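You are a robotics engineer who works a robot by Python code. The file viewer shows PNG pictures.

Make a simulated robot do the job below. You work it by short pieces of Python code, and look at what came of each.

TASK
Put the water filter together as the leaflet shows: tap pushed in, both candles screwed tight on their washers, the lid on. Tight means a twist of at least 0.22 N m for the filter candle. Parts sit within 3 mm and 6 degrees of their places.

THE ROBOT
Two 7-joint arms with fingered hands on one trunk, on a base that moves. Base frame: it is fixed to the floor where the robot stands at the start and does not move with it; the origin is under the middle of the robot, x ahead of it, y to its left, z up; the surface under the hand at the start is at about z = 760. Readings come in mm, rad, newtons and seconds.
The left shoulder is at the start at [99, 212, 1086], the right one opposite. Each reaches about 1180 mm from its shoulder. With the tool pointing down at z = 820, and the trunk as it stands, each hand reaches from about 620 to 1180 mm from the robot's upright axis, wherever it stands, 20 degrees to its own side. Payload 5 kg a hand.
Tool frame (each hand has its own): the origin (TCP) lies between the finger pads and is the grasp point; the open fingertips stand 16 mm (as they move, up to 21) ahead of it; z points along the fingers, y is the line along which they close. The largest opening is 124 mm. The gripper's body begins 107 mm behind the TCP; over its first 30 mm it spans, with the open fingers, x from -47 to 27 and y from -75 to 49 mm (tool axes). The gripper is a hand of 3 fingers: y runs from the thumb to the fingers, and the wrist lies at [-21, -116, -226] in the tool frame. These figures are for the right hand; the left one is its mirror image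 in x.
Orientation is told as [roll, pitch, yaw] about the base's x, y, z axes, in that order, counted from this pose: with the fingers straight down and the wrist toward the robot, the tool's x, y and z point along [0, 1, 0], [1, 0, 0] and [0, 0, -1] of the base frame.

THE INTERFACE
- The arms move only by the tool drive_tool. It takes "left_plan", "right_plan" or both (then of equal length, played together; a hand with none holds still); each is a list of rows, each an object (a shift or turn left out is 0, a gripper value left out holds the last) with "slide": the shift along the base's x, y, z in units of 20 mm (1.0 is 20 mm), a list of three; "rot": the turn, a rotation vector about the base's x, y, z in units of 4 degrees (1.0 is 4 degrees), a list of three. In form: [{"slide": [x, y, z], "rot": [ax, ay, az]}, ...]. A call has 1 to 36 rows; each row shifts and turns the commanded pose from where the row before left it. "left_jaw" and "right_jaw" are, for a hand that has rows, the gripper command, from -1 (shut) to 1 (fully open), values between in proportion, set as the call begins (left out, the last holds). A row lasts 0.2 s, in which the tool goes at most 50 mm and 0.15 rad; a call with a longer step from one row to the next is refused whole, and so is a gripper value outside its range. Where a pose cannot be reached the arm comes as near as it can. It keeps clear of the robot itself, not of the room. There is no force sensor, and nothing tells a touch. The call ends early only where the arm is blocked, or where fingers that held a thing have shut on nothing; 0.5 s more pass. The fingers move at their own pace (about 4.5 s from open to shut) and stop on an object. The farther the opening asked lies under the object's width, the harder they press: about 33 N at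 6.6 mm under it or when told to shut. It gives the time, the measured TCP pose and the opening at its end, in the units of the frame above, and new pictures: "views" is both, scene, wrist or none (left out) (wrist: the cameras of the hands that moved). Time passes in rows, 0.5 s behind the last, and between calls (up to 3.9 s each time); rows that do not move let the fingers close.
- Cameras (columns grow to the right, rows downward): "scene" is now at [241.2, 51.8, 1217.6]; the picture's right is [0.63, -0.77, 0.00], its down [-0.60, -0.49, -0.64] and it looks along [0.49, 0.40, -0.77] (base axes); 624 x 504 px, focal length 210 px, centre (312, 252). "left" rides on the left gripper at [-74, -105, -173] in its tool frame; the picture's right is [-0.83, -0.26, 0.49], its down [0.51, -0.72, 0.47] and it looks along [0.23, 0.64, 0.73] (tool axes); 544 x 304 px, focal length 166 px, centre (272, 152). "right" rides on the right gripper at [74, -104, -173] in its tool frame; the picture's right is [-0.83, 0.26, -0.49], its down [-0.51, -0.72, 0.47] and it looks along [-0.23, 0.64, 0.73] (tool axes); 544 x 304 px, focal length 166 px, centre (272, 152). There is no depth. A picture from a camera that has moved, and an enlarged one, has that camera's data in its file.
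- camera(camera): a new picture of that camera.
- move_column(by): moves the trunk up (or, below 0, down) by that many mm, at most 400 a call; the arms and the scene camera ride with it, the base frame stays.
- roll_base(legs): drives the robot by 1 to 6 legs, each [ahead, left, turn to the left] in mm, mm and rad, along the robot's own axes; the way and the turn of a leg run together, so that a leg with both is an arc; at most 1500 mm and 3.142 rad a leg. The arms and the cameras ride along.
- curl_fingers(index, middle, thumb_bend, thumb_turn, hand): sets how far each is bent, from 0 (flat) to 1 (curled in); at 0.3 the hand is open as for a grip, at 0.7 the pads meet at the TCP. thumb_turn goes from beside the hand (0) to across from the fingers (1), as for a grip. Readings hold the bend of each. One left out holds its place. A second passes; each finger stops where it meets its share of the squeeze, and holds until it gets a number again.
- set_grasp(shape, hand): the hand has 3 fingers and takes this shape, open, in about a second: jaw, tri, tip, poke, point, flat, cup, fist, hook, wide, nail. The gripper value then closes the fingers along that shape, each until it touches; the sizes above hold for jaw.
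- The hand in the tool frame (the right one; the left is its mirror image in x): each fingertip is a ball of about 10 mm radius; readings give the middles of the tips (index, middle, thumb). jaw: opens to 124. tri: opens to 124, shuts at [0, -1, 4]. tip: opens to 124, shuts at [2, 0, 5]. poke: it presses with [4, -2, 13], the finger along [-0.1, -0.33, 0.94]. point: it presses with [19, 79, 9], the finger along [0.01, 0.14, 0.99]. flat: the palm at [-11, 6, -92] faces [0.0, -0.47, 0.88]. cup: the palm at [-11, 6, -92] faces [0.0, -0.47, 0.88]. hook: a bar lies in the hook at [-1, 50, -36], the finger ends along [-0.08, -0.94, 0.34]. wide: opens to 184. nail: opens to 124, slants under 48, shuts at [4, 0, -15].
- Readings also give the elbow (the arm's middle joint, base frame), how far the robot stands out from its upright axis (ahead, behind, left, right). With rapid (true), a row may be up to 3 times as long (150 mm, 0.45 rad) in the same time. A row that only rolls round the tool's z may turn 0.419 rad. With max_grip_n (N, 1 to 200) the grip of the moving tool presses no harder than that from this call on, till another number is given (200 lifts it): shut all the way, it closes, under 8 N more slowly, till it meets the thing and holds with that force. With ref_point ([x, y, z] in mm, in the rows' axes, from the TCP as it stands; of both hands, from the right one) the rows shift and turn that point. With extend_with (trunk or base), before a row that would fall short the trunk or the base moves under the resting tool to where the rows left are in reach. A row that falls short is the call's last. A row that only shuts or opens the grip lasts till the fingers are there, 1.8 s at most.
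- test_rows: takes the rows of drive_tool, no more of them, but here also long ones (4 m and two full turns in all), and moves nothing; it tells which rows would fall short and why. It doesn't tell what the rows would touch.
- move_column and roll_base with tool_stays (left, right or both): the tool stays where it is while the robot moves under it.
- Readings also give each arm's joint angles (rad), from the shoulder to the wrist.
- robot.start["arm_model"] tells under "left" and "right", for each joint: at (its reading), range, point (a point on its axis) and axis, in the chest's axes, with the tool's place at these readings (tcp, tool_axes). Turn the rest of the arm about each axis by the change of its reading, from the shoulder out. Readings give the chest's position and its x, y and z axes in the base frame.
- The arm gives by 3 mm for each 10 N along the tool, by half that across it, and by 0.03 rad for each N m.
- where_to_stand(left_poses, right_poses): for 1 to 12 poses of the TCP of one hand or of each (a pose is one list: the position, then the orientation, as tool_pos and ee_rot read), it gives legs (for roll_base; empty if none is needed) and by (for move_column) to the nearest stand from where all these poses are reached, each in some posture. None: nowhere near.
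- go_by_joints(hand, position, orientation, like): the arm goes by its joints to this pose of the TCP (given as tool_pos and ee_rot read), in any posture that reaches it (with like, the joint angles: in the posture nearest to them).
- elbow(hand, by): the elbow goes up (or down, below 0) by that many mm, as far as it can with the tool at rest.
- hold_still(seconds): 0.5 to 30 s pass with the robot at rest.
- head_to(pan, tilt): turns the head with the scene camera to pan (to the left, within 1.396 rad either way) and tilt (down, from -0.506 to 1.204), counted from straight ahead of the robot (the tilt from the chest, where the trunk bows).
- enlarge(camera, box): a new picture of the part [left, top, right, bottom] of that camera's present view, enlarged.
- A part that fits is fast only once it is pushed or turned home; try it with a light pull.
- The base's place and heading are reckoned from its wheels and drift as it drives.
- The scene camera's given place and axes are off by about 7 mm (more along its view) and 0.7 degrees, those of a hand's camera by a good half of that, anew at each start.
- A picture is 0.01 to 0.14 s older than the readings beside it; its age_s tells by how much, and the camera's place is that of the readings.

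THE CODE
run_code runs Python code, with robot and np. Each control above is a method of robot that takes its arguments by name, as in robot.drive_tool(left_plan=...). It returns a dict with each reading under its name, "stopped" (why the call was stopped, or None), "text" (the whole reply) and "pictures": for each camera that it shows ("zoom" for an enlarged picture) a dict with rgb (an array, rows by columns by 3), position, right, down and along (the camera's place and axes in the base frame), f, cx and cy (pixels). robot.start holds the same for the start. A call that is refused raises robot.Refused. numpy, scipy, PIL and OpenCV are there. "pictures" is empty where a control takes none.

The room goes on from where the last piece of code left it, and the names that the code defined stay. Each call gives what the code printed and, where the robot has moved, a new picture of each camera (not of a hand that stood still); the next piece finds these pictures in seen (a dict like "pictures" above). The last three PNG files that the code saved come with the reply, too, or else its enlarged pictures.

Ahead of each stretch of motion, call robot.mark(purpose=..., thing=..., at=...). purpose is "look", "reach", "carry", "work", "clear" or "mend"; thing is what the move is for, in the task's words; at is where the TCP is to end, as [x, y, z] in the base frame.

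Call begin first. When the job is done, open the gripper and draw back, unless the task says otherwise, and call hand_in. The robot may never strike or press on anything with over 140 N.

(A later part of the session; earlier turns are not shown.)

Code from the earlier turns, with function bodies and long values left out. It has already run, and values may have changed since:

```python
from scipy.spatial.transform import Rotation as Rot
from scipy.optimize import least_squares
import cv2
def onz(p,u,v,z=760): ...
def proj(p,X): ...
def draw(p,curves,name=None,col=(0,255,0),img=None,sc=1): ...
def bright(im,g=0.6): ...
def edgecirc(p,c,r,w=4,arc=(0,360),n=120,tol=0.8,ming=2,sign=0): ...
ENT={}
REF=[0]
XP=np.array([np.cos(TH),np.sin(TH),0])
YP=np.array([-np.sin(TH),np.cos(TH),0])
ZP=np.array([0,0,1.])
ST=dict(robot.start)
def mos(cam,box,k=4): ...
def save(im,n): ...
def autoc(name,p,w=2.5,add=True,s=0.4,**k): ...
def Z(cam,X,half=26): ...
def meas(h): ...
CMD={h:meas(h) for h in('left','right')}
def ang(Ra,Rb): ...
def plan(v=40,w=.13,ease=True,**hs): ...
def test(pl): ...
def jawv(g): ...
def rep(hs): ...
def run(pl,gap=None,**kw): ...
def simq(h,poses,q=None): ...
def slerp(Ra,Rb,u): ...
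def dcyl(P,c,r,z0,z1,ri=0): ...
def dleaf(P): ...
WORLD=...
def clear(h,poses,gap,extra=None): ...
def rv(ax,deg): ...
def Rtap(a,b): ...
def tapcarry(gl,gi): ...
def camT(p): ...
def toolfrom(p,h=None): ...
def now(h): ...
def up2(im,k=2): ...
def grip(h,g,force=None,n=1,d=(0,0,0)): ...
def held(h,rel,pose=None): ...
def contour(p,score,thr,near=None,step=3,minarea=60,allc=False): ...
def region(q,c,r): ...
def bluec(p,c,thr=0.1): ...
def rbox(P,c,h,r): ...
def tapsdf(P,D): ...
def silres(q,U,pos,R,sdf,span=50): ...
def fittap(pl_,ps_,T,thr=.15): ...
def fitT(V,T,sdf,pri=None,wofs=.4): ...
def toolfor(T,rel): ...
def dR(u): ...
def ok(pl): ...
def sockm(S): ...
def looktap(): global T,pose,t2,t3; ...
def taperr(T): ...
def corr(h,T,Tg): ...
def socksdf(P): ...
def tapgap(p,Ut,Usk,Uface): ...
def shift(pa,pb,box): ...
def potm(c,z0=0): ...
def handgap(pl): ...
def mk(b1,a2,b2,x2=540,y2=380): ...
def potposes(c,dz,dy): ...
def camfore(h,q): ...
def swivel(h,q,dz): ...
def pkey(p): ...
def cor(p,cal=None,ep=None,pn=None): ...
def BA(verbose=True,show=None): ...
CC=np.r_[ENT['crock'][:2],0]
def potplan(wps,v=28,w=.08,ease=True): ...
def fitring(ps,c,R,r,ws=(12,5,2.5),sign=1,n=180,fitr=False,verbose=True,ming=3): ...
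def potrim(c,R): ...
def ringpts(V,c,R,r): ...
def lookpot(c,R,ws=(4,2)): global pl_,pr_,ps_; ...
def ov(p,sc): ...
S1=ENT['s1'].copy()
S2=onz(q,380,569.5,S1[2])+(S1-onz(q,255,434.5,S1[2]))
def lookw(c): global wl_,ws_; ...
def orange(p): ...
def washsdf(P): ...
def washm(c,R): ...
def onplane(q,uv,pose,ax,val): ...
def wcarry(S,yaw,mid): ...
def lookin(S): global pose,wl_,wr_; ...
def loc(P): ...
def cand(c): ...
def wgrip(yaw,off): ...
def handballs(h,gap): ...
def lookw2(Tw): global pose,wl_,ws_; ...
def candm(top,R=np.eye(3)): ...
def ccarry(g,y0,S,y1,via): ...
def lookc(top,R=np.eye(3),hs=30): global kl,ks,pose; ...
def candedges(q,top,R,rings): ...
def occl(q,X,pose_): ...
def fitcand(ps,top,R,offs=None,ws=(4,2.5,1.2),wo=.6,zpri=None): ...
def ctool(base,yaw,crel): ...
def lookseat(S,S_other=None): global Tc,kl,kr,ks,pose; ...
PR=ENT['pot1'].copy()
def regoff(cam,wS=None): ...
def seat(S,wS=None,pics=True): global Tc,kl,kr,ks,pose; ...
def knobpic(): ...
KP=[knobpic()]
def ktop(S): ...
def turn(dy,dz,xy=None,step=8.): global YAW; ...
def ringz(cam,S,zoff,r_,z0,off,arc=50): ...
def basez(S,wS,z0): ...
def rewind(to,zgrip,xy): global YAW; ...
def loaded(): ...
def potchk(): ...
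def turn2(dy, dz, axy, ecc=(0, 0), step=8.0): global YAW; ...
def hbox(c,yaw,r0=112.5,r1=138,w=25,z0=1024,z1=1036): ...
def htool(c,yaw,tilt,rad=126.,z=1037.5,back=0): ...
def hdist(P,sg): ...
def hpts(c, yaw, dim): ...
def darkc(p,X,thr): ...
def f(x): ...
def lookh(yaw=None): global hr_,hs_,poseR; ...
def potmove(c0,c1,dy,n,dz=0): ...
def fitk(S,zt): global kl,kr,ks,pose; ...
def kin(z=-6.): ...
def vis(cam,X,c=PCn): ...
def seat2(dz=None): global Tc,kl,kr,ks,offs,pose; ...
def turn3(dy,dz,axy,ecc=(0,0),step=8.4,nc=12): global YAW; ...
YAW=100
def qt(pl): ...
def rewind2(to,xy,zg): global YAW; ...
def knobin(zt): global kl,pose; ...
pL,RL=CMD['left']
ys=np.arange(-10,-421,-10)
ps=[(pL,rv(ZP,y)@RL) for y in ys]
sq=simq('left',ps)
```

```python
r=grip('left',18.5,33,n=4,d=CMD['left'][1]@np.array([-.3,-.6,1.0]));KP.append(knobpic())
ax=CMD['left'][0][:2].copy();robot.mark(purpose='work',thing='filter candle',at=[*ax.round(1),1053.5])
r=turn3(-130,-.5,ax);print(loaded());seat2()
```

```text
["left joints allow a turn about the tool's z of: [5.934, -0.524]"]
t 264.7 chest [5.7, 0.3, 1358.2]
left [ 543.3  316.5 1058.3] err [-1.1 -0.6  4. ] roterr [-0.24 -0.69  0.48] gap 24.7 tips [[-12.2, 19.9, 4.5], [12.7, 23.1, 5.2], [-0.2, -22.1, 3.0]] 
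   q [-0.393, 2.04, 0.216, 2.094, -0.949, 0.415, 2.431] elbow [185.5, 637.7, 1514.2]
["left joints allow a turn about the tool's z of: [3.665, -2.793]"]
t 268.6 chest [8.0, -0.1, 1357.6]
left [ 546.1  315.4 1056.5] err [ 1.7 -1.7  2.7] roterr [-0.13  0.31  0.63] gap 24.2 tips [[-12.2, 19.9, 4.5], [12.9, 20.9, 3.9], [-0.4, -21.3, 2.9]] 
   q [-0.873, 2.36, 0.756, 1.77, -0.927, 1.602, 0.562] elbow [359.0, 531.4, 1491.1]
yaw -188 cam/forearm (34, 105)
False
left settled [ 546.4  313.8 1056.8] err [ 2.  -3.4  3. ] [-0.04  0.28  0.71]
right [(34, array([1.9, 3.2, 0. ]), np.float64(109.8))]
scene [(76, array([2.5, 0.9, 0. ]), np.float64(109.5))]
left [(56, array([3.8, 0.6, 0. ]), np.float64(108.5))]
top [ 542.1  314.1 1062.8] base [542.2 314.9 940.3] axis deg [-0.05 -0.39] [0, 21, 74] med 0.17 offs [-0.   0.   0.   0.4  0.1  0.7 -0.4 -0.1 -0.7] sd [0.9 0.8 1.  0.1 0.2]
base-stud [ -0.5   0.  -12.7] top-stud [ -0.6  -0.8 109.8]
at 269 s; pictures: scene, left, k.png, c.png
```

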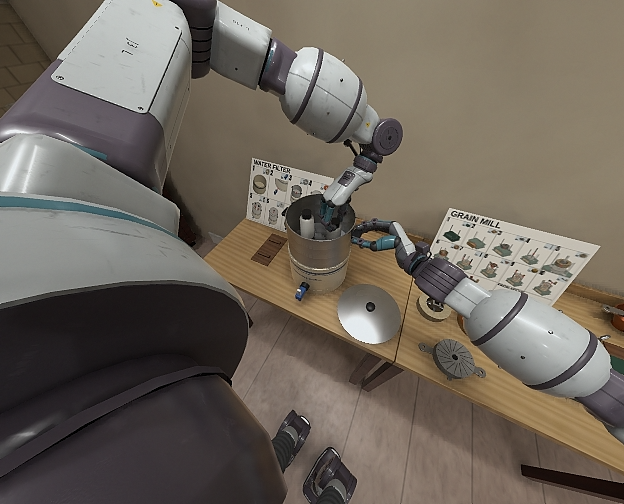

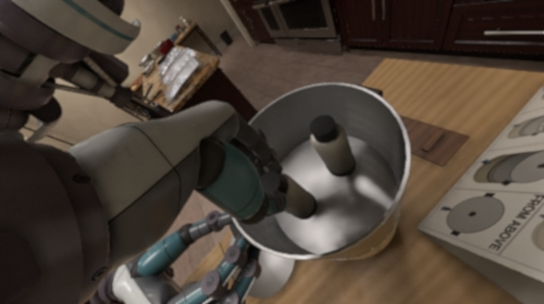

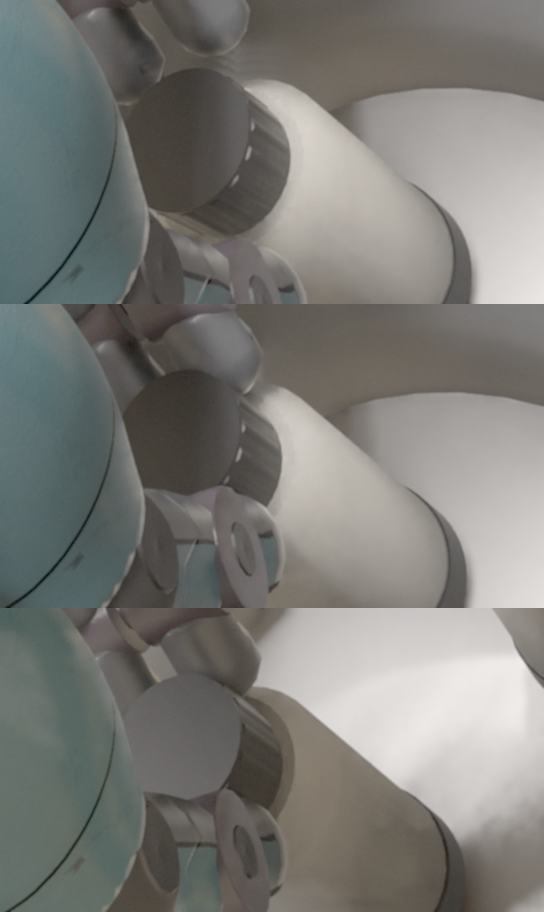

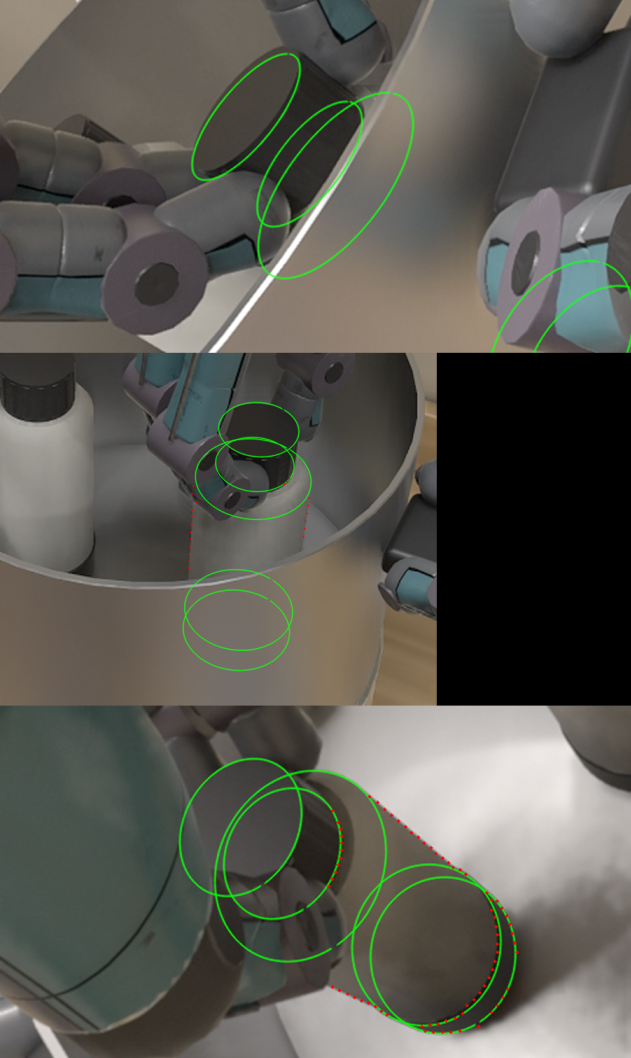

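```python
LOG=[]
def lg():
    p,R=meas('left');LOG.append((YAW,round(float(np.degrees(Rot.from_matrix(R@CMD['left'][1].T).as_rotvec())[2]),2),ST['left_fingertips'][2][0]));print(LOG[-1])
lg()
for dy in(-58,-42,-33):
    r=turn3(dy,dy/240,[545.0,316.4]);lg()
    if r is None or r['stopped'] or loaded(): break
pose=now('left');p=potchk()
```

```text
(-188, 0.63, -0.4)
["left joints allow a turn about the tool's z of: [2.618, -3.665]"]
t 270.5 chest [7.9, -0.6, 1357.9]
left [ 545.8  315.7 1057.3] err [ 0.8 -0.7  3.7] roterr [-0.03  0.49  0.42] gap 24.2 tips [[-12.2, 19.9, 4.5], [12.9, 20.9, 3.9], [0.4, -22.4, 2.3]] 
   q [-0.822, 2.41, 0.738, 2.016, -1.429, 1.651, -0.066] elbow [362.9, 514.3, 1513.6]
yaw -246 cam/forearm (-25, 107)
(-246, 0.42, 0.4)
["left joints allow a turn about the tool's z of: [2.793, -4.538]"]
t 272.1 chest [9.0, -1.2, 1356.2]
left [ 543.9  313.3 1056.2] err [-1.1 -3.1  2.8] roterr [0.34 0.31 0.31] gap 24.2 tips [[-12.2, 19.9, 4.5], [12.9, 20.9, 3.9], [0.4, -22.4, 2.3]] 
   q [-0.735, 2.332, 0.661, 2.238, -1.874, 1.529, -0.541] elbow [332.4, 542.8, 1525.4]
yaw -288 cam/forearm (-70, 84)
(-288, 0.31, 0.4)
["left joints allow a turn about the tool's z of: [1.222, -5.061]"]
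t 273.4 chest [5.6, -0.9, 1359.1]
left [ 544.3  315.3 1057.5] err [-0.7 -1.1  4.3] roterr [0.42 0.12 0.88] gap 24.2 tips [[-12.2, 19.9, 4.5], [12.9, 20.9, 3.9], [0.4, -22.4, 2.3]] 
   q [-0.653, 2.199, 0.543, 2.346, -2.211, 1.3, -0.981] elbow [273.8, 587.8, 1520.3]
yaw -321 cam/forearm (-102, 41)
(-321, 0.88, 0.4)
left settled [ 542.9  312.7 1056.3] err [-2.1 -3.7  3.1] [0.31 0.28 0.75]
crock scene 66 [531.5 364.  115.3] 0.22
pot1 scene 61 [533.  364.9 109.5] 0.13
at 273 s; pictures: scene, left, k.png
```

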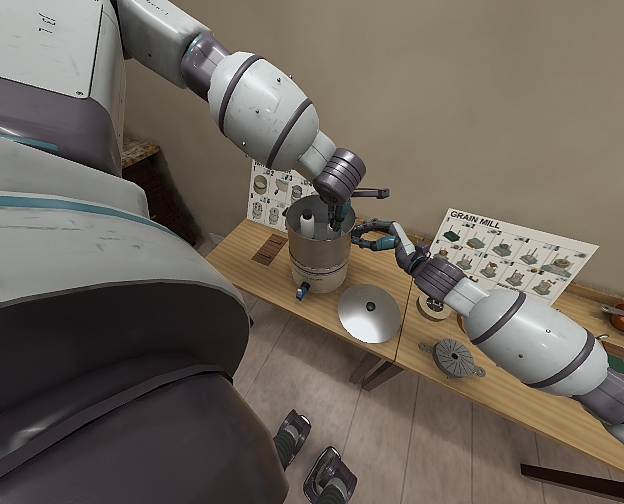

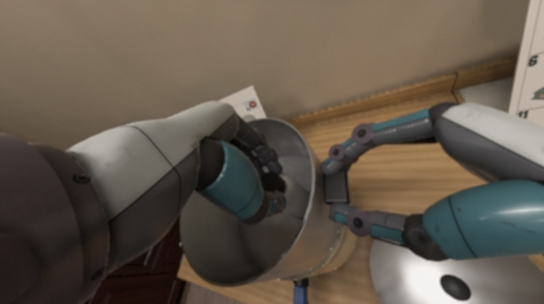

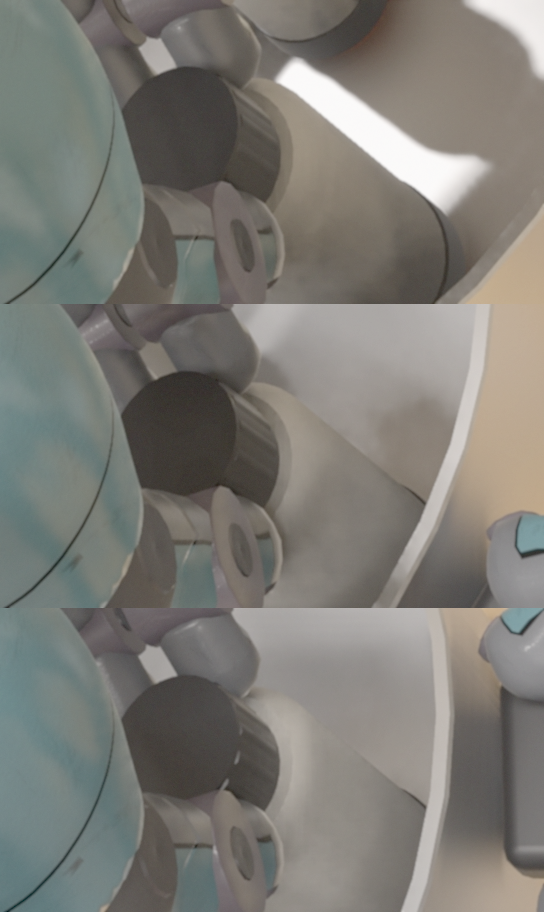

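```python
for dy in(-33,-25):
    r=turn3(dy,0,[545.0,316.4]);lg()
    if r is None or r['stopped'] or loaded(): break
pose=now('left');p=potchk()
```

```text
["left joints allow a turn about the tool's z of: [0.698, -5.585]"]
t 274.8 chest [6.9, 0.3, 1356.1]
left [ 543.7  316.  1056.3] err [-1.3 -0.4  3.1] roterr [ 0.23 -0.03  1.05] gap 24.1 tips [[-12.2, 19.9, 4.5], [14.6, 19.3, 4.3], [-5.5, -20.2, 3.1]] 
   q [-0.487, 2.026, 0.384, 2.358, -2.356, 0.932, -1.553] elbow [201.5, 636.7, 1498.3]
yaw -354 cam/forearm (-106, 27)
(-354, 1.05, -5.5)
left settled [ 543.2  315.2 1056.5] err [-1.8 -1.2  3.3] [0.19 0.09 0.94]
crock scene 44 [530.3 363.2 115. ] 0.25
pot1 scene 59 [533.3 365.  109.5] 0.15
at 275 s; pictures: scene, left, k.png
```

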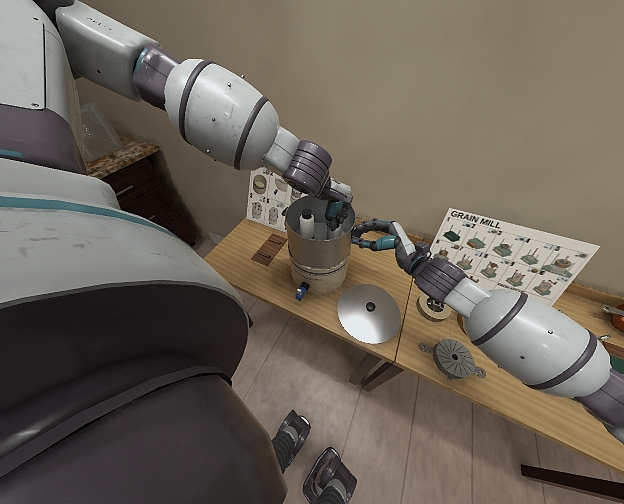

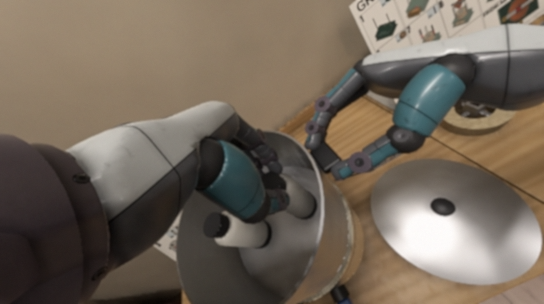

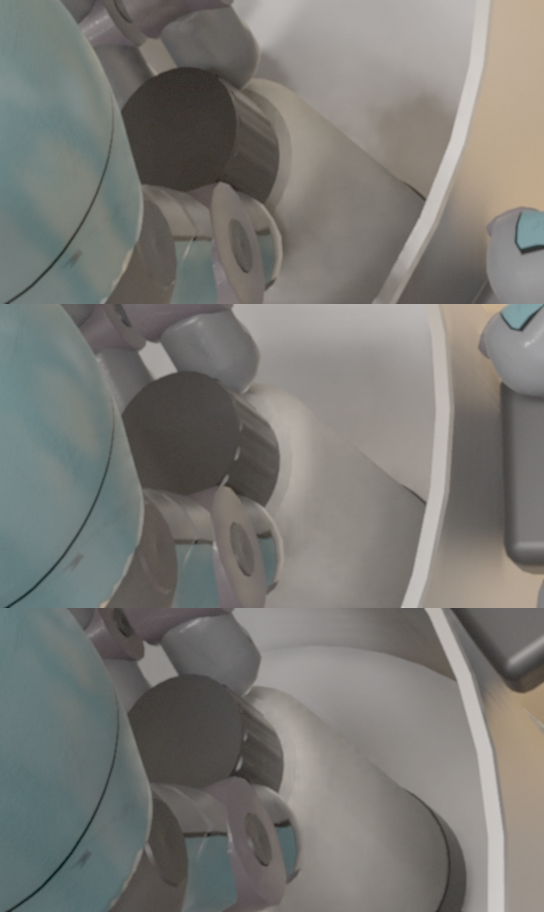

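```python
def ribs():
    c=np.array([545.3,316.5,1053]);a=Z('right',c,22);b=Z('scene',c,13)
    return np.hstack([bright(cv2.resize(a['rgb'],(544,304)),.45),bright(cv2.resize(b['rgb'],(376,304),interpolation=cv2.INTER_AREA),.45)])
RB=[ribs()]
r=turn3(-16,0,[545.0,316.4],step=4);lg();RB.append(ribs());save(np.vstack(RB),'a');pose=now('left');p=potchk()
```

```text
["left joints allow a turn about the tool's z of: [0.524, -5.934]"]
t 276.1 chest [5.1, -0.3, 1359.6]
Traceback (most recent call last):
  File "code17", line 49, in run
    print('t',ST['clock'],'chest',ST['chest position']);rep(pl);return r
                                                        ~~~^^^^
  File "code17", line 38, in rep
    p,R=meas(h);print(h,p,'err',(p-CMD[h][0]).round(1),'roterr',np.degrees(Rot.from_matrix(R@CMD[h][1].T).as_rotvec()).round(2),'gap',ST[h+'_finger_gap'],'tips',ST[h+'_fingertips'],'\n   q',ST[h+'_joint angles'],'elbow',ST[h+'_elbow'])
        ~~~~^^^
  File "code17", line 4, in meas
    def meas(h): return np.array(ST[h+'_tool_pos'],float),Rof(ST[h+'_ee_rot'])
                                                          ~~~^^^^^^^^^^^^^^^^^
  File "code7", line 3, in Rof
    def Rof(e): return Rot.from_euler('xyz',e).as_matrix()@RB
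                       ~~~~~~~~~~~~~~~~~~~~~~~~~~~~~~~~~~~^~~
ValueError: matmul: Input operand 1 has a mismatch in its core dimension 0, with gufunc signature (n?,k),(k,m?)->(n?,m?) (size 920 is different from 3)
at 276 s; pictures: scene, left, 1360_zoom.png, 1362_zoom.png
```

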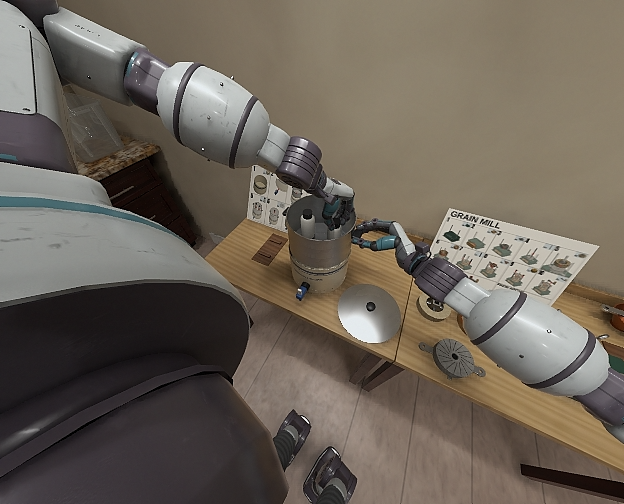

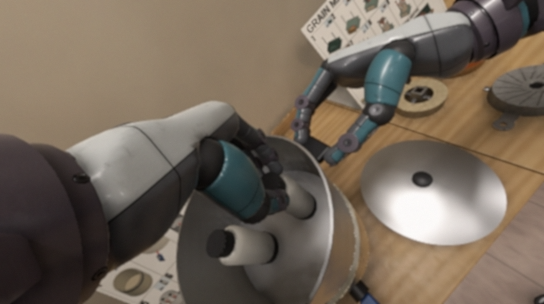

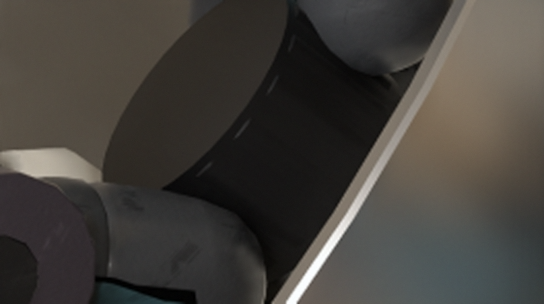

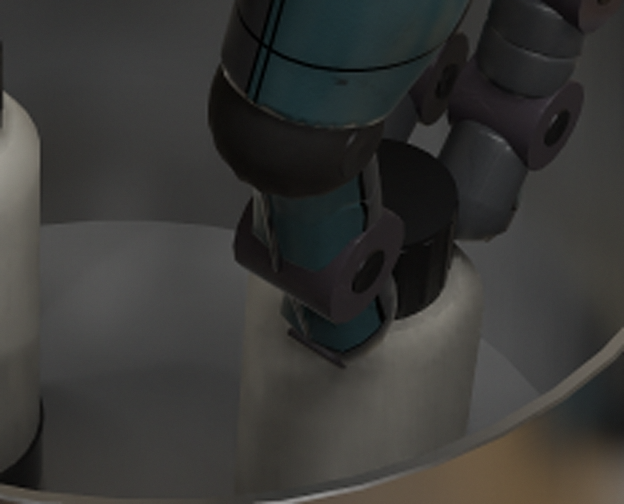

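```python
RIB=RB;RB=np.array([[0,1,0],[1,0,0],[0,0,-1.]]);YAW-=16
rep(['left']);lg();RIB.append(ribs());save(np.vstack(RIB),'a');pose=now('left');p=potchk();KP.append(knobpic());save(np.vstack(KP[-3:]),'k');print(ST['left_bend'])
```

```text
left [ 543.6  315.  1056.7] err [-1.4 -1.4  3.5] roterr [ 0.11 -0.37  1.64] gap 24.5 tips [[-12.2, 19.9, 4.5], [14.6, 19.3, 4.3], [-5.5, -20.2, 3.1]] 
   q [-0.433, 1.981, 0.311, 2.318, -2.302, 0.723, -1.876] elbow [176.2, 645.5, 1494.7]
(-370, 1.64, -5.5)
left settled [ 542.9  314.3 1056.3] err [-2.1 -2.1  3.1] [ 0.15 -0.14  1.54]
crock scene 55 [529.9 363.1 114.8] 0.25
pot1 scene 55 [533.9 364.7 109.5] 0.13
[0.64, 0.64, 0.62, 1.0]
at 276 s; pictures: a.png, k.png
```

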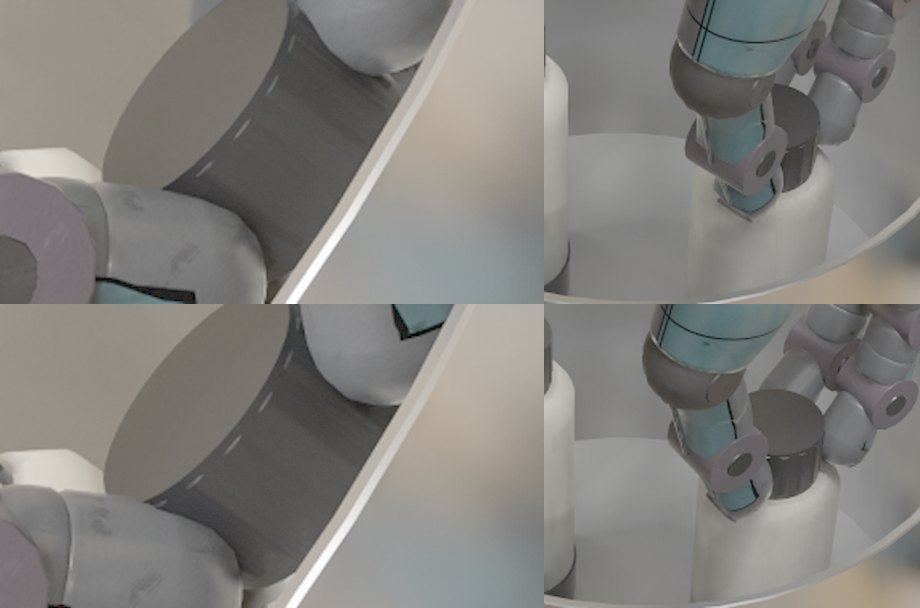

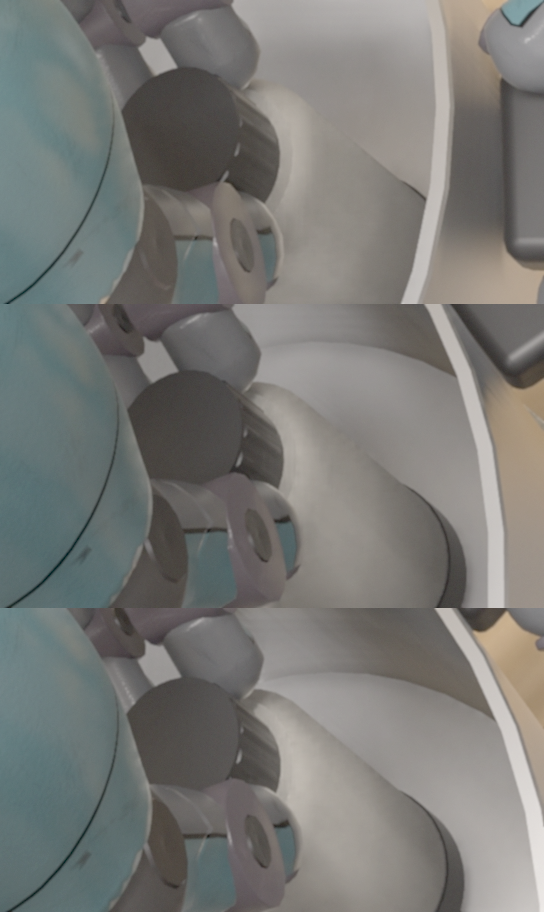

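```python
print(len(KP))
q0=robot.enlarge(camera='left',box=[240,160,330,211])['pictures']['zoom'];q0.update(cam='left',ep=REF[0],st=dict(ST));q0=cor(q0)
def toolpx(L): return proj(q0,np.atleast_2d(L)@pose[1].T+pose[0])
N=len(KP);ims=[]
for i in range(N-26,N):
    im=cv2.resize(KP[i][50:220,110:310],None,fx=1.3,fy=1.3,interpolation=cv2.INTER_CUBIC).copy();cv2.putText(im,str(i),(4,20),0,.7,(255,255,0),2);ims.append(im)
while len(ims)%6: ims.append(ims[0]*0)
save(np.vstack([np.hstack(ims[i:i+6]) for i in range(0,len(ims),6)]),'a')
```

```text
38
at 276 s; pictures: a.png
```

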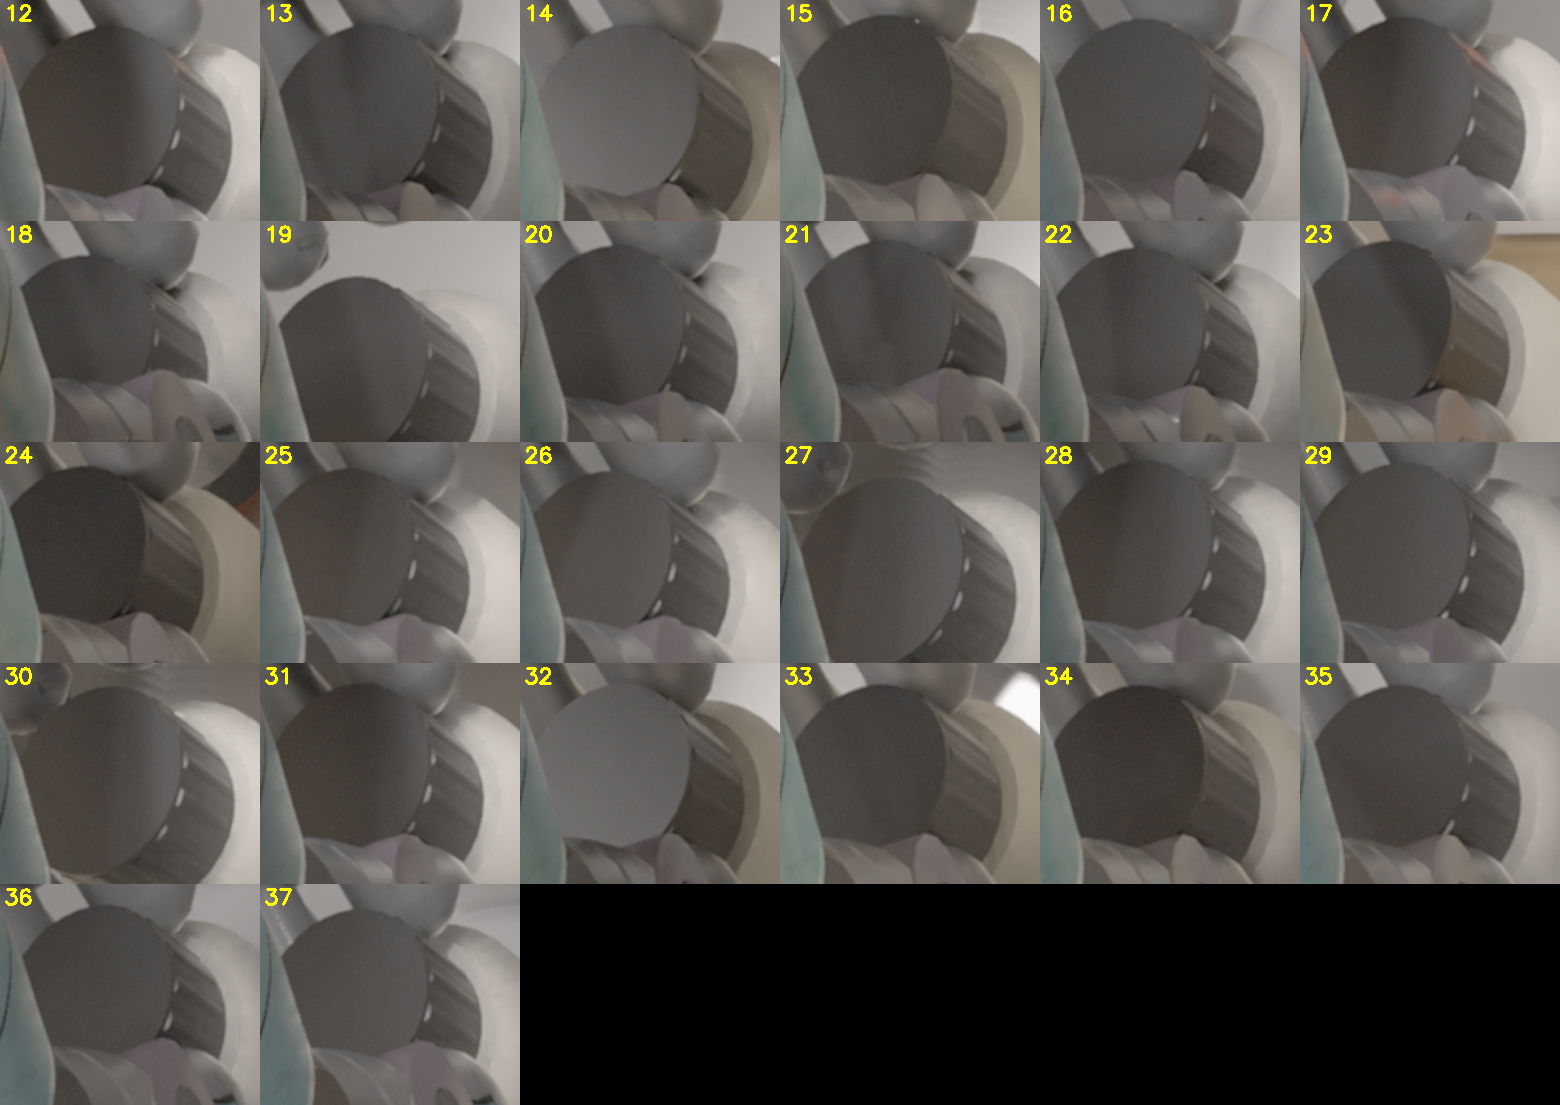

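```python
pR,RR=CMD['right'];pL,RL=CMD['left'];dL=np.array([-3.0,-1.7,1.5]);dR_=np.array([-2.4,-1.7,2.0])
robot.mark(purpose='work',thing='upper pot',at=(pL+dL).round(1).tolist())
us=[(0,.3,.3),(0,.7,.7),(.2,1,1),(.6,1,1),(1,1,1)]
r=run({'right':[(pR+dR_*[a,a,b],RR) for a,b,c in us],'left':[(pL+dL*[a,a,b],rv(ZP,20*c)@RL) for a,b,c in us]});YAW+=20;lg()
def potfull():
    global pose,poseR
    pose=now('left');poseR=now('right')
    p=Z('scene',[*CC[:2],960],52);autoc('crock',p,add=False,w=3,sign=0,tol=.5);autoc('pot1',p,add=False,w=5,sign=1,tol=.5)
    c=ENT['lid'];pp=Z('scene',c[:3],42);print('lid',edgecirc(cor(pp),c[:3],114.7,w=5,sign=0,tol=.6)[1])
    q=Z('right',[*CC[:2],980],190);autoc('crock',q,add=False,w=4,sign=0,tol=.5);autoc('pot1',q,add=False,w=5,sign=1,tol=.5)
    save(np.vstack([bright(p['rgb'],.7),np.pad(q['rgb'],((0,0),(0,80),(0,0)))]),'a');return p,q
p,q=potfull();KP.append(knobpic());save(np.vstack(KP[-2:]),'k')
```

```text
["left joints allow a turn about the tool's z of: [0.698, -5.585]", "right joints allow a turn about the tool's z of: [2.967, -6.283]"]
t 277.7 chest [6.8, -0.0, 1358.5]
right [ 558.   235.1 1037.1] err [-1.7  1.1  2.6] roterr [0.21 0.17 0.15] gap 31.3 tips [[12.0, 21.2, 3.9], [-12.2, 28.7, 4.3], [0.9, -27.4, 3.6]] 
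   q [1.223, 0.553, -1.491, 1.941, 0.3, -0.326, 2.133] elbow [384.9, -436.9, 1128.0]
left [ 539.3  312.2 1056.6] err [-2.7 -2.5  1.9] roterr [-0.06 -0.3   0.77] gap 23.1 tips [[-12.8, 18.6, 4.3], [12.4, 22.8, 4.9], [4.2, -20.3, 2.5]] 
   q [-0.536, 2.032, 0.426, 2.368, -2.367, 0.995, -1.477] elbow [205.8, 630.9, 1495.2]
(-350, 0.77, 4.2)
left settled [ 540.7  311.3 1056.6] err [-1.3 -3.4  1.8] [-0.02 -0.13  0.79]
right settled [ 559.4  233.7 1038. ] err [-0.3 -0.4  3.4] [ 0.22 -0.02  0.11]
crock scene 56 [531.5 364.2 115.4] 0.22
pot1 scene 32 [530.9 365.1 110. ] 0.2
lid [502.787 104.542 114.719]
crock right 17 [530.  361.7 112.4] 0.24
pot1 right 32 [533.3 367.2 109.9] 0.23
at 278 s; pictures: scene, right, left, a.png, k.png
```

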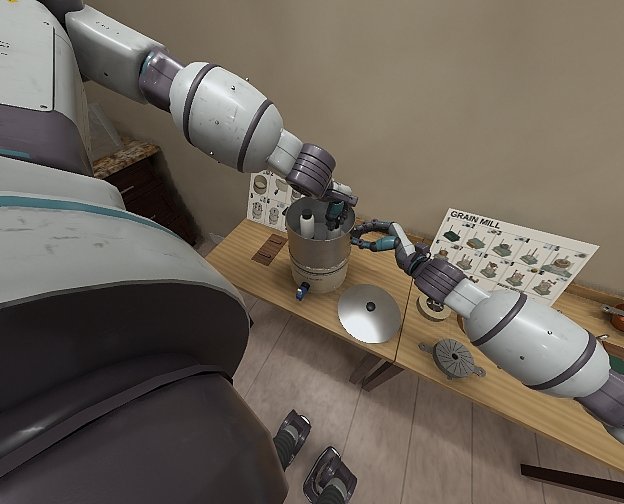

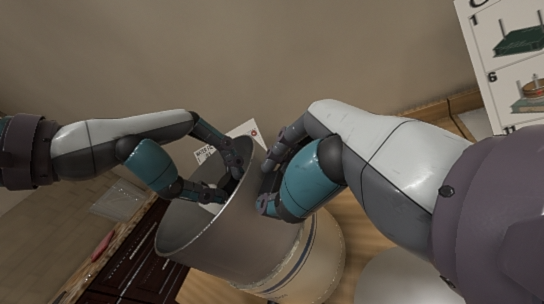

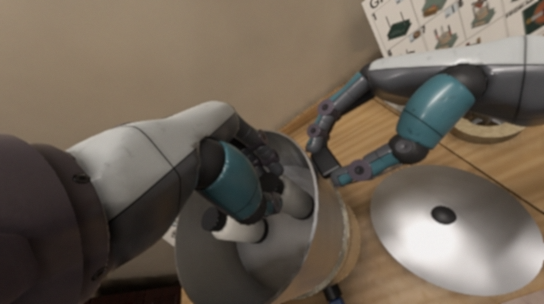

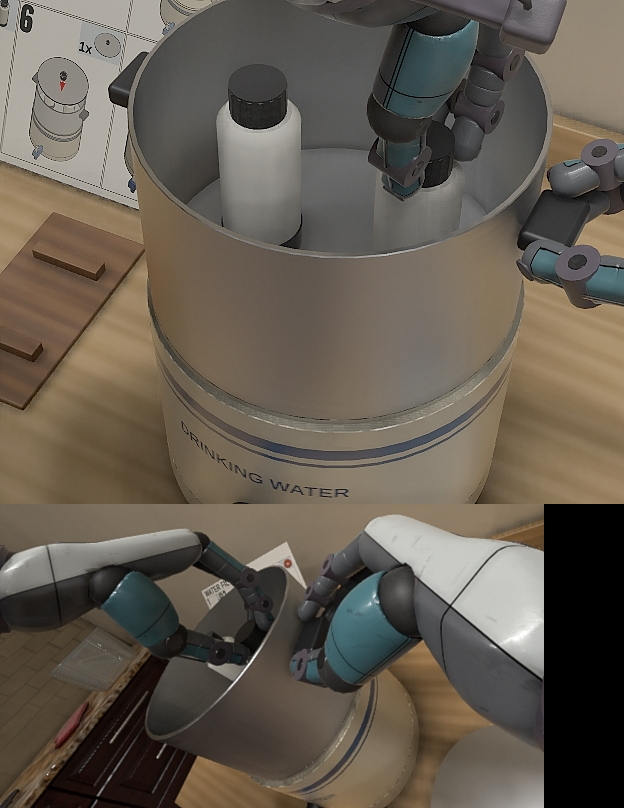

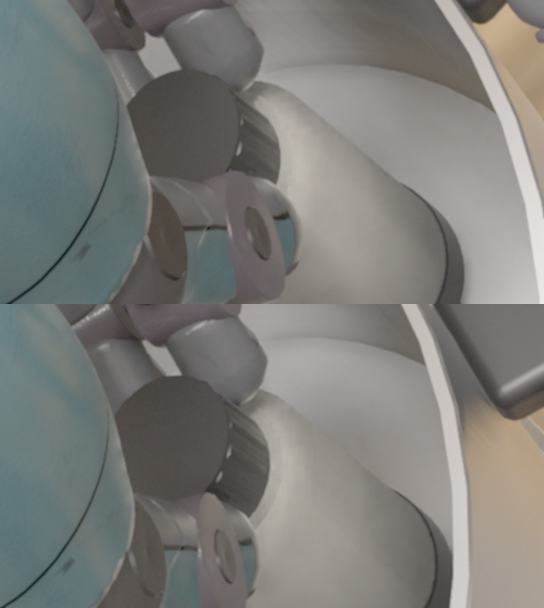

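```python
def ringfix(q,c,r,**k):
    U,x,sd=edgecirc(q,c,r,**k);P=np.array([onz(q,*u,c[2]) for u in U])[:,:2]
    s=least_squares(lambda x:np.linalg.norm(P-x,axis=1)-r,c[:2],loss='soft_l1',f_scale=.3);return s.x.round(1),len(U),round(float(x[2]),1),round(float(np.std(s.fun)),2),U
m=mos('scene',[278,190,372,296],6);q=cor(m)
a=ringfix(q,np.array([531.5,364.,PR[2]]),109.4,w=3,sign=1,tol=.5);b=ringfix(q,ENT['crock'][:3],115.3,w=2.5,sign=0,tol=.5);print(a[:4],b[:4])
im=bright(draw(q,[],sc=2),.7)
for u in list(a[4])+list(b[4]): cv2.circle(im,tuple(np.round(u*2-.5).astype(int)),2,(255,0,0),-1)
save(im,'a')
```

```text
(array([530.7, 364.9]), 40, 110.0, 0.35) (array([531.5, 364.2]), 55, 115.4, 0.2)
at 278 s; pictures: a.png
```

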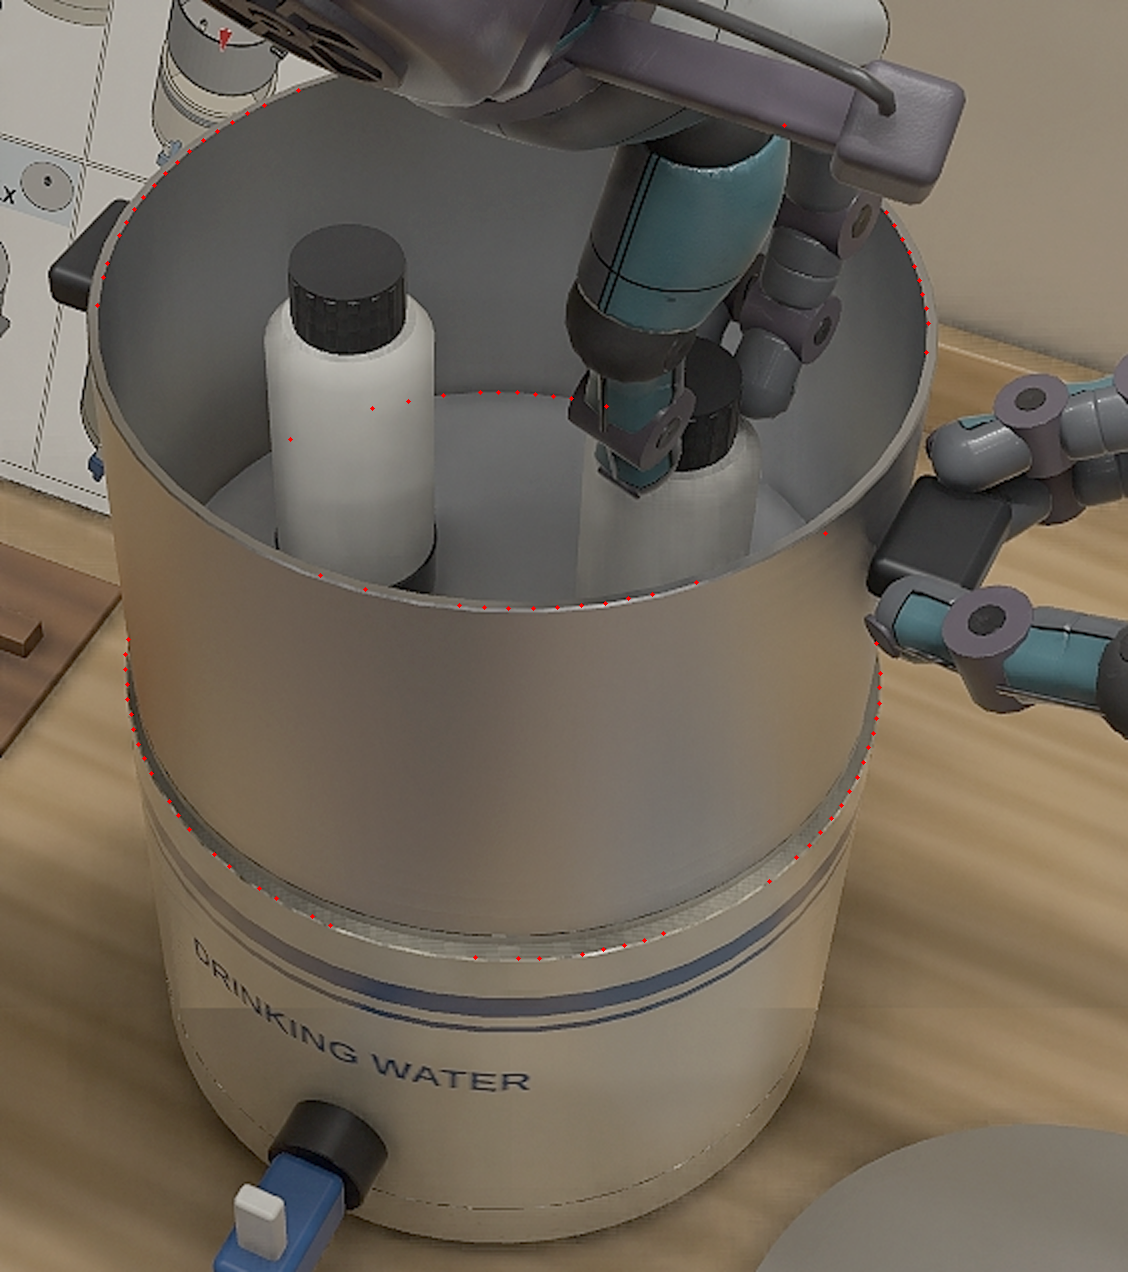

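```python
pL,RL=CMD['left'];PK=np.array([440,580,1140.])
WORLD['cB']=lambda P:np.minimum(dcyl(P,S2,24,938,1044),dcyl(P,S2,16,938,1062.5))
robot.mark(purpose='clear',thing='filter candle',at=PK.tolist())
r=run({'left':[(pL,RL),(pL+[0,0,1],RL)]},gap={'left':44})
pL,RL=CMD['left']
if ST['left_finger_gap']>33:
    pl=plan(v=40,left=[(pL+[0,0,22],RL),(pL+[-4,25,60],RL),([500,450,1140],RL),(PK,RL)]);tq=qt(pl);print(tq);clear('left',pl['left'],44)
    if 'every' in tq: r=run(pl)
def potm2():
    global pose,poseR
    pose=now('left');poseR=now('right');ims=[]
    for cam,half in(('scene',52),('left',110)):
        q=cor(Z(cam,[*CC[:2],1000],half));a=ringfix(q,np.array([531.,364.,PR[2]]),109.4,w=4,sign=1,tol=.5);b=ringfix(q,ENT['crock'][:3],115.3,w=3.5,sign=0,tol=.5,arc={'scene':(140,310),'left':(70,230)}[cam]);print(cam,'pot',a[:4],'crock',b[:4])
        im=bright(draw(q,[],sc=1088/q['rgb'].shape[1]),.7)
        for u in list(a[4])+list(b[4]): cv2.circle(im,tuple(np.round(u*1088/q['rgb'].shape[1]-.5).astype(int)),1,(255,0,0),-1)
        ims.append(im)
    save(ims[0],'a');save(ims[1],'b')
potm2()
```

```text
["left joints allow a turn about the tool's z of: [0.698, -5.585]"]
t 280.4 chest [6.6, 0.2, 1358.6]
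left [ 542.2  313.7 1060.4] err [ 0.2 -1.   4.7] roterr [-0.03 -0.18  0.54] gap 44.1 tips [[-11.8, 31.7, 4.6], [12.0, 32.3, 5.1], [-0.5, -32.8, 4.1]] 
   q [-0.525, 2.032, 0.424, 2.367, -2.354, 0.991, -1.489] elbow [206.6, 634.9, 1495.8]
every row is in reach
left clearance {'cA': (57, 'row', 2, 'ball', 1), 'pot': (31, 'row', 0, 'ball', 7), 'cB': (6, 'row', 0, 'ball', 0)}
["left joints allow a turn about the tool's z of: [0.175, -1.396]"]
t 283.3 chest [8.3, -0.7, 1356.2]
left [ 440.9  579.4 1144.9] err [ 0.9 -0.6  4.9] roterr [-0.12 -0.31  0.54] gap 44.0 tips [[-11.8, 31.7, 4.6], [12.0, 32.3, 5.1], [-0.5, -32.8, 4.1]] 
   q [-0.202, 1.014, 0.883, 2.229, -2.037, 1.548, -2.791] elbow [-48.9, 629.9, 1134.0]
left settled [ 441.   578.  1145.5] err [ 1.  -2.   5.5] [-0.07 -0.05  0.55]
right settled [ 559.9  233.2 1038. ] err [ 0.2 -0.8  3.4] [ 0.27 -0.07  0.07]
scene pot (array([532.5, 365.3]), 95, 109.4, 0.13) crock (array([530.4, 363.3]), 107, 115.1, 0.21)
left pot (array([531.8, 363.6]), 58, 109.0, 0.24) crock (array([530.3, 361.9]), 33, 115.6, 0.19)
at 283 s; pictures: scene, left, a.png, b.png
```

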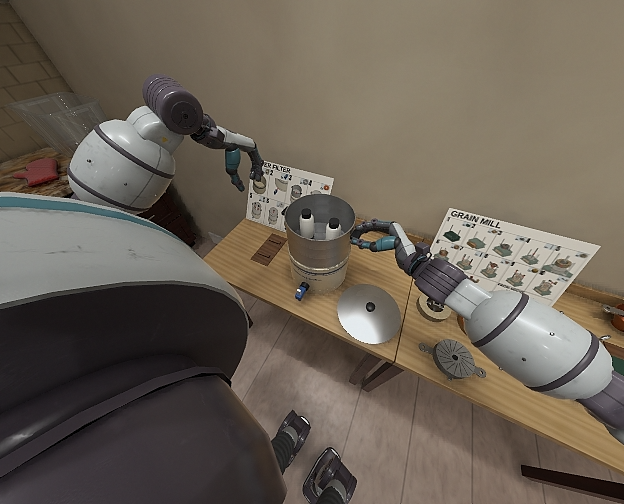

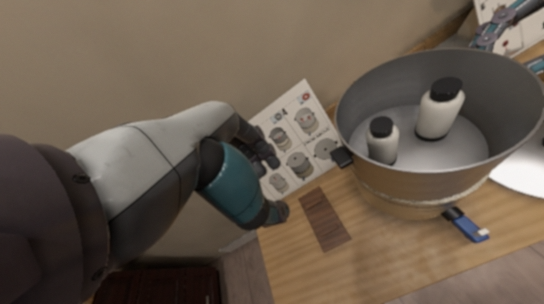

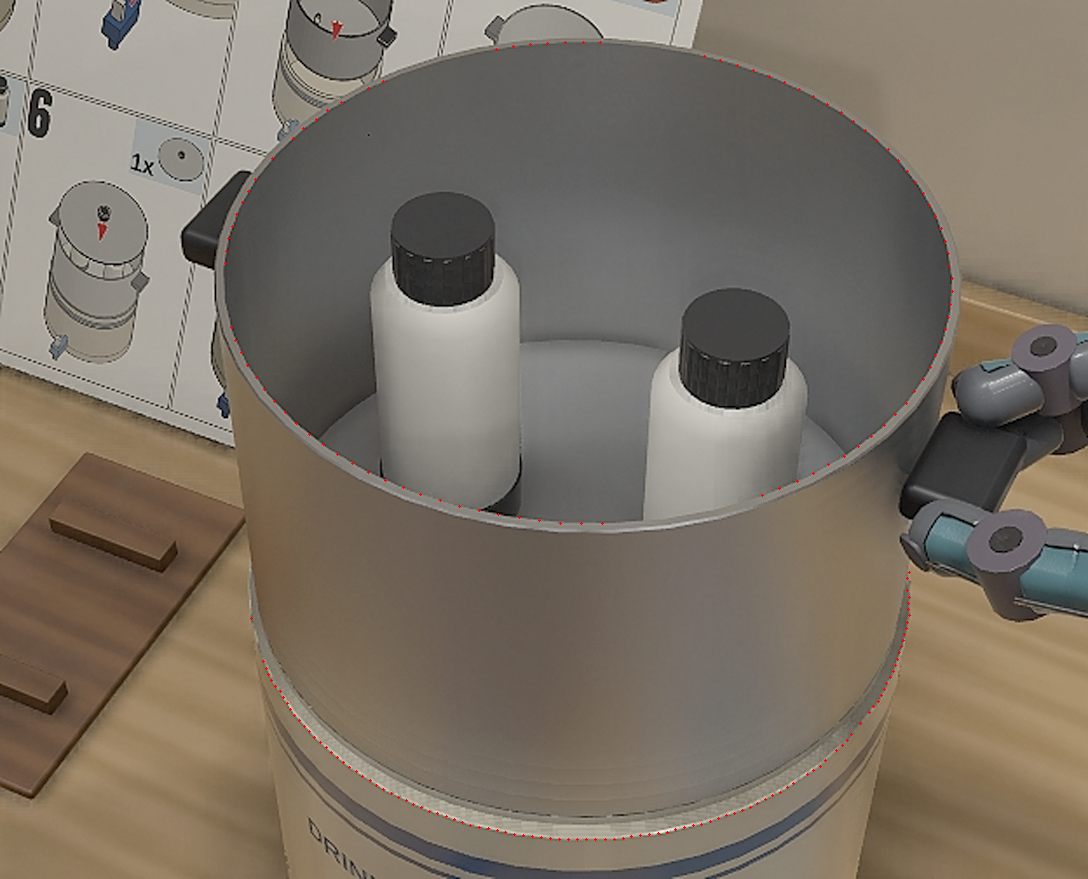

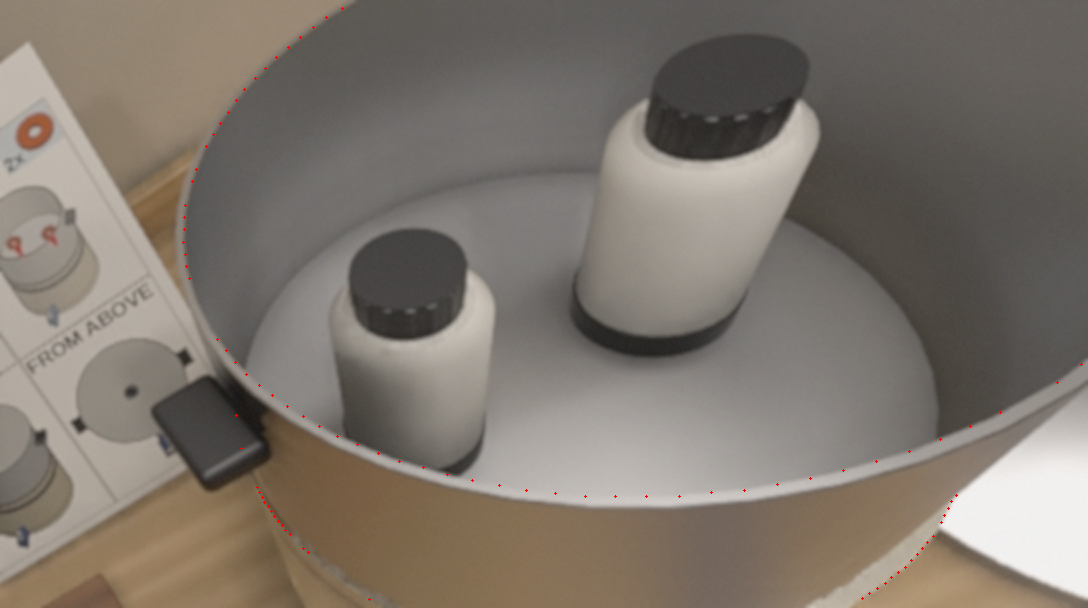

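```python
def potyaw():
    q=cor(Z('scene',[*CC[:2],1055],30));o=[]
    for S in(S1,S2):
        c=np.r_[S[:2]+[1,1],1062.6]
        for w in(4.5,2): U,x,sd=edgecirc(q,c,15.8,w=w,sign=1,tol=.3,arc=(-50,140));c=np.r_[x[:2],c[2]]
        o.append(ringfix(q,c,15.8,w=2,sign=1,tol=.3,arc=(-50,140))[0])
    print('knobs',o,'mid',(o[0]+o[1])/2,'yaw',np.degrees(np.arctan2(*(o[0]-o[1])[::-1])).round(1),'dist',np.linalg.norm(o[0]-o[1]).round(1))
potyaw()
pR,RR=CMD['right'];d=-2.8*XP-1.9*YP
robot.mark(purpose='work',thing='upper pot',at=(pR+d).round(1).tolist())
r=run({'right':[(pR+d*u,rv(ZP,.9*u)@RR) for u in(.3,.7,1)]});potm2();potyaw()
```

```text
knobs [array([521.7, 414. ]), array([543.1, 316.7])] mid [532.4  365.35] yaw 102.4 dist 99.6
["right joints allow a turn about the tool's z of: [2.967, -6.283]"]
t 284.3 chest [8.5, -0.4, 1356.2]
right [ 556.6  232.4 1036.3] err [-0.8  0.9  1.8] roterr [ 0.46 -0.11 -0.23] gap 32.0 tips [[12.2, 23.1, 4.4], [-12.4, 28.6, 4.9], [1.3, -27.2, 4.0]] 
   q [1.241, 0.564, -1.494, 1.951, 0.302, -0.319, 2.133] elbow [386.4, -439.1, 1120.9]
left settled [ 441.5  579.4 1144.6] err [ 1.5 -0.6  4.6] [-0.08 -0.14  0.68]
right settled [ 558.5  231.6 1038. ] err [1.  0.1 3.4] [ 0.38 -0.32 -0.33]
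scene pot (array([532.6, 363.8]), 94, 109.5, 0.15) crock (array([530.4, 363.4]), 98, 115.3, 0.22)
left pot (array([532.7, 362.6]), 53, 109.3, 0.2) crock (array([531.5, 362. ]), 35, 114.6, 0.25)
knobs [array([522.2, 412.5]), array([542.7, 315. ])] mid [532.45 363.75] yaw 101.9 dist 99.6
at 284 s; pictures: scene, a.png, b.png
```

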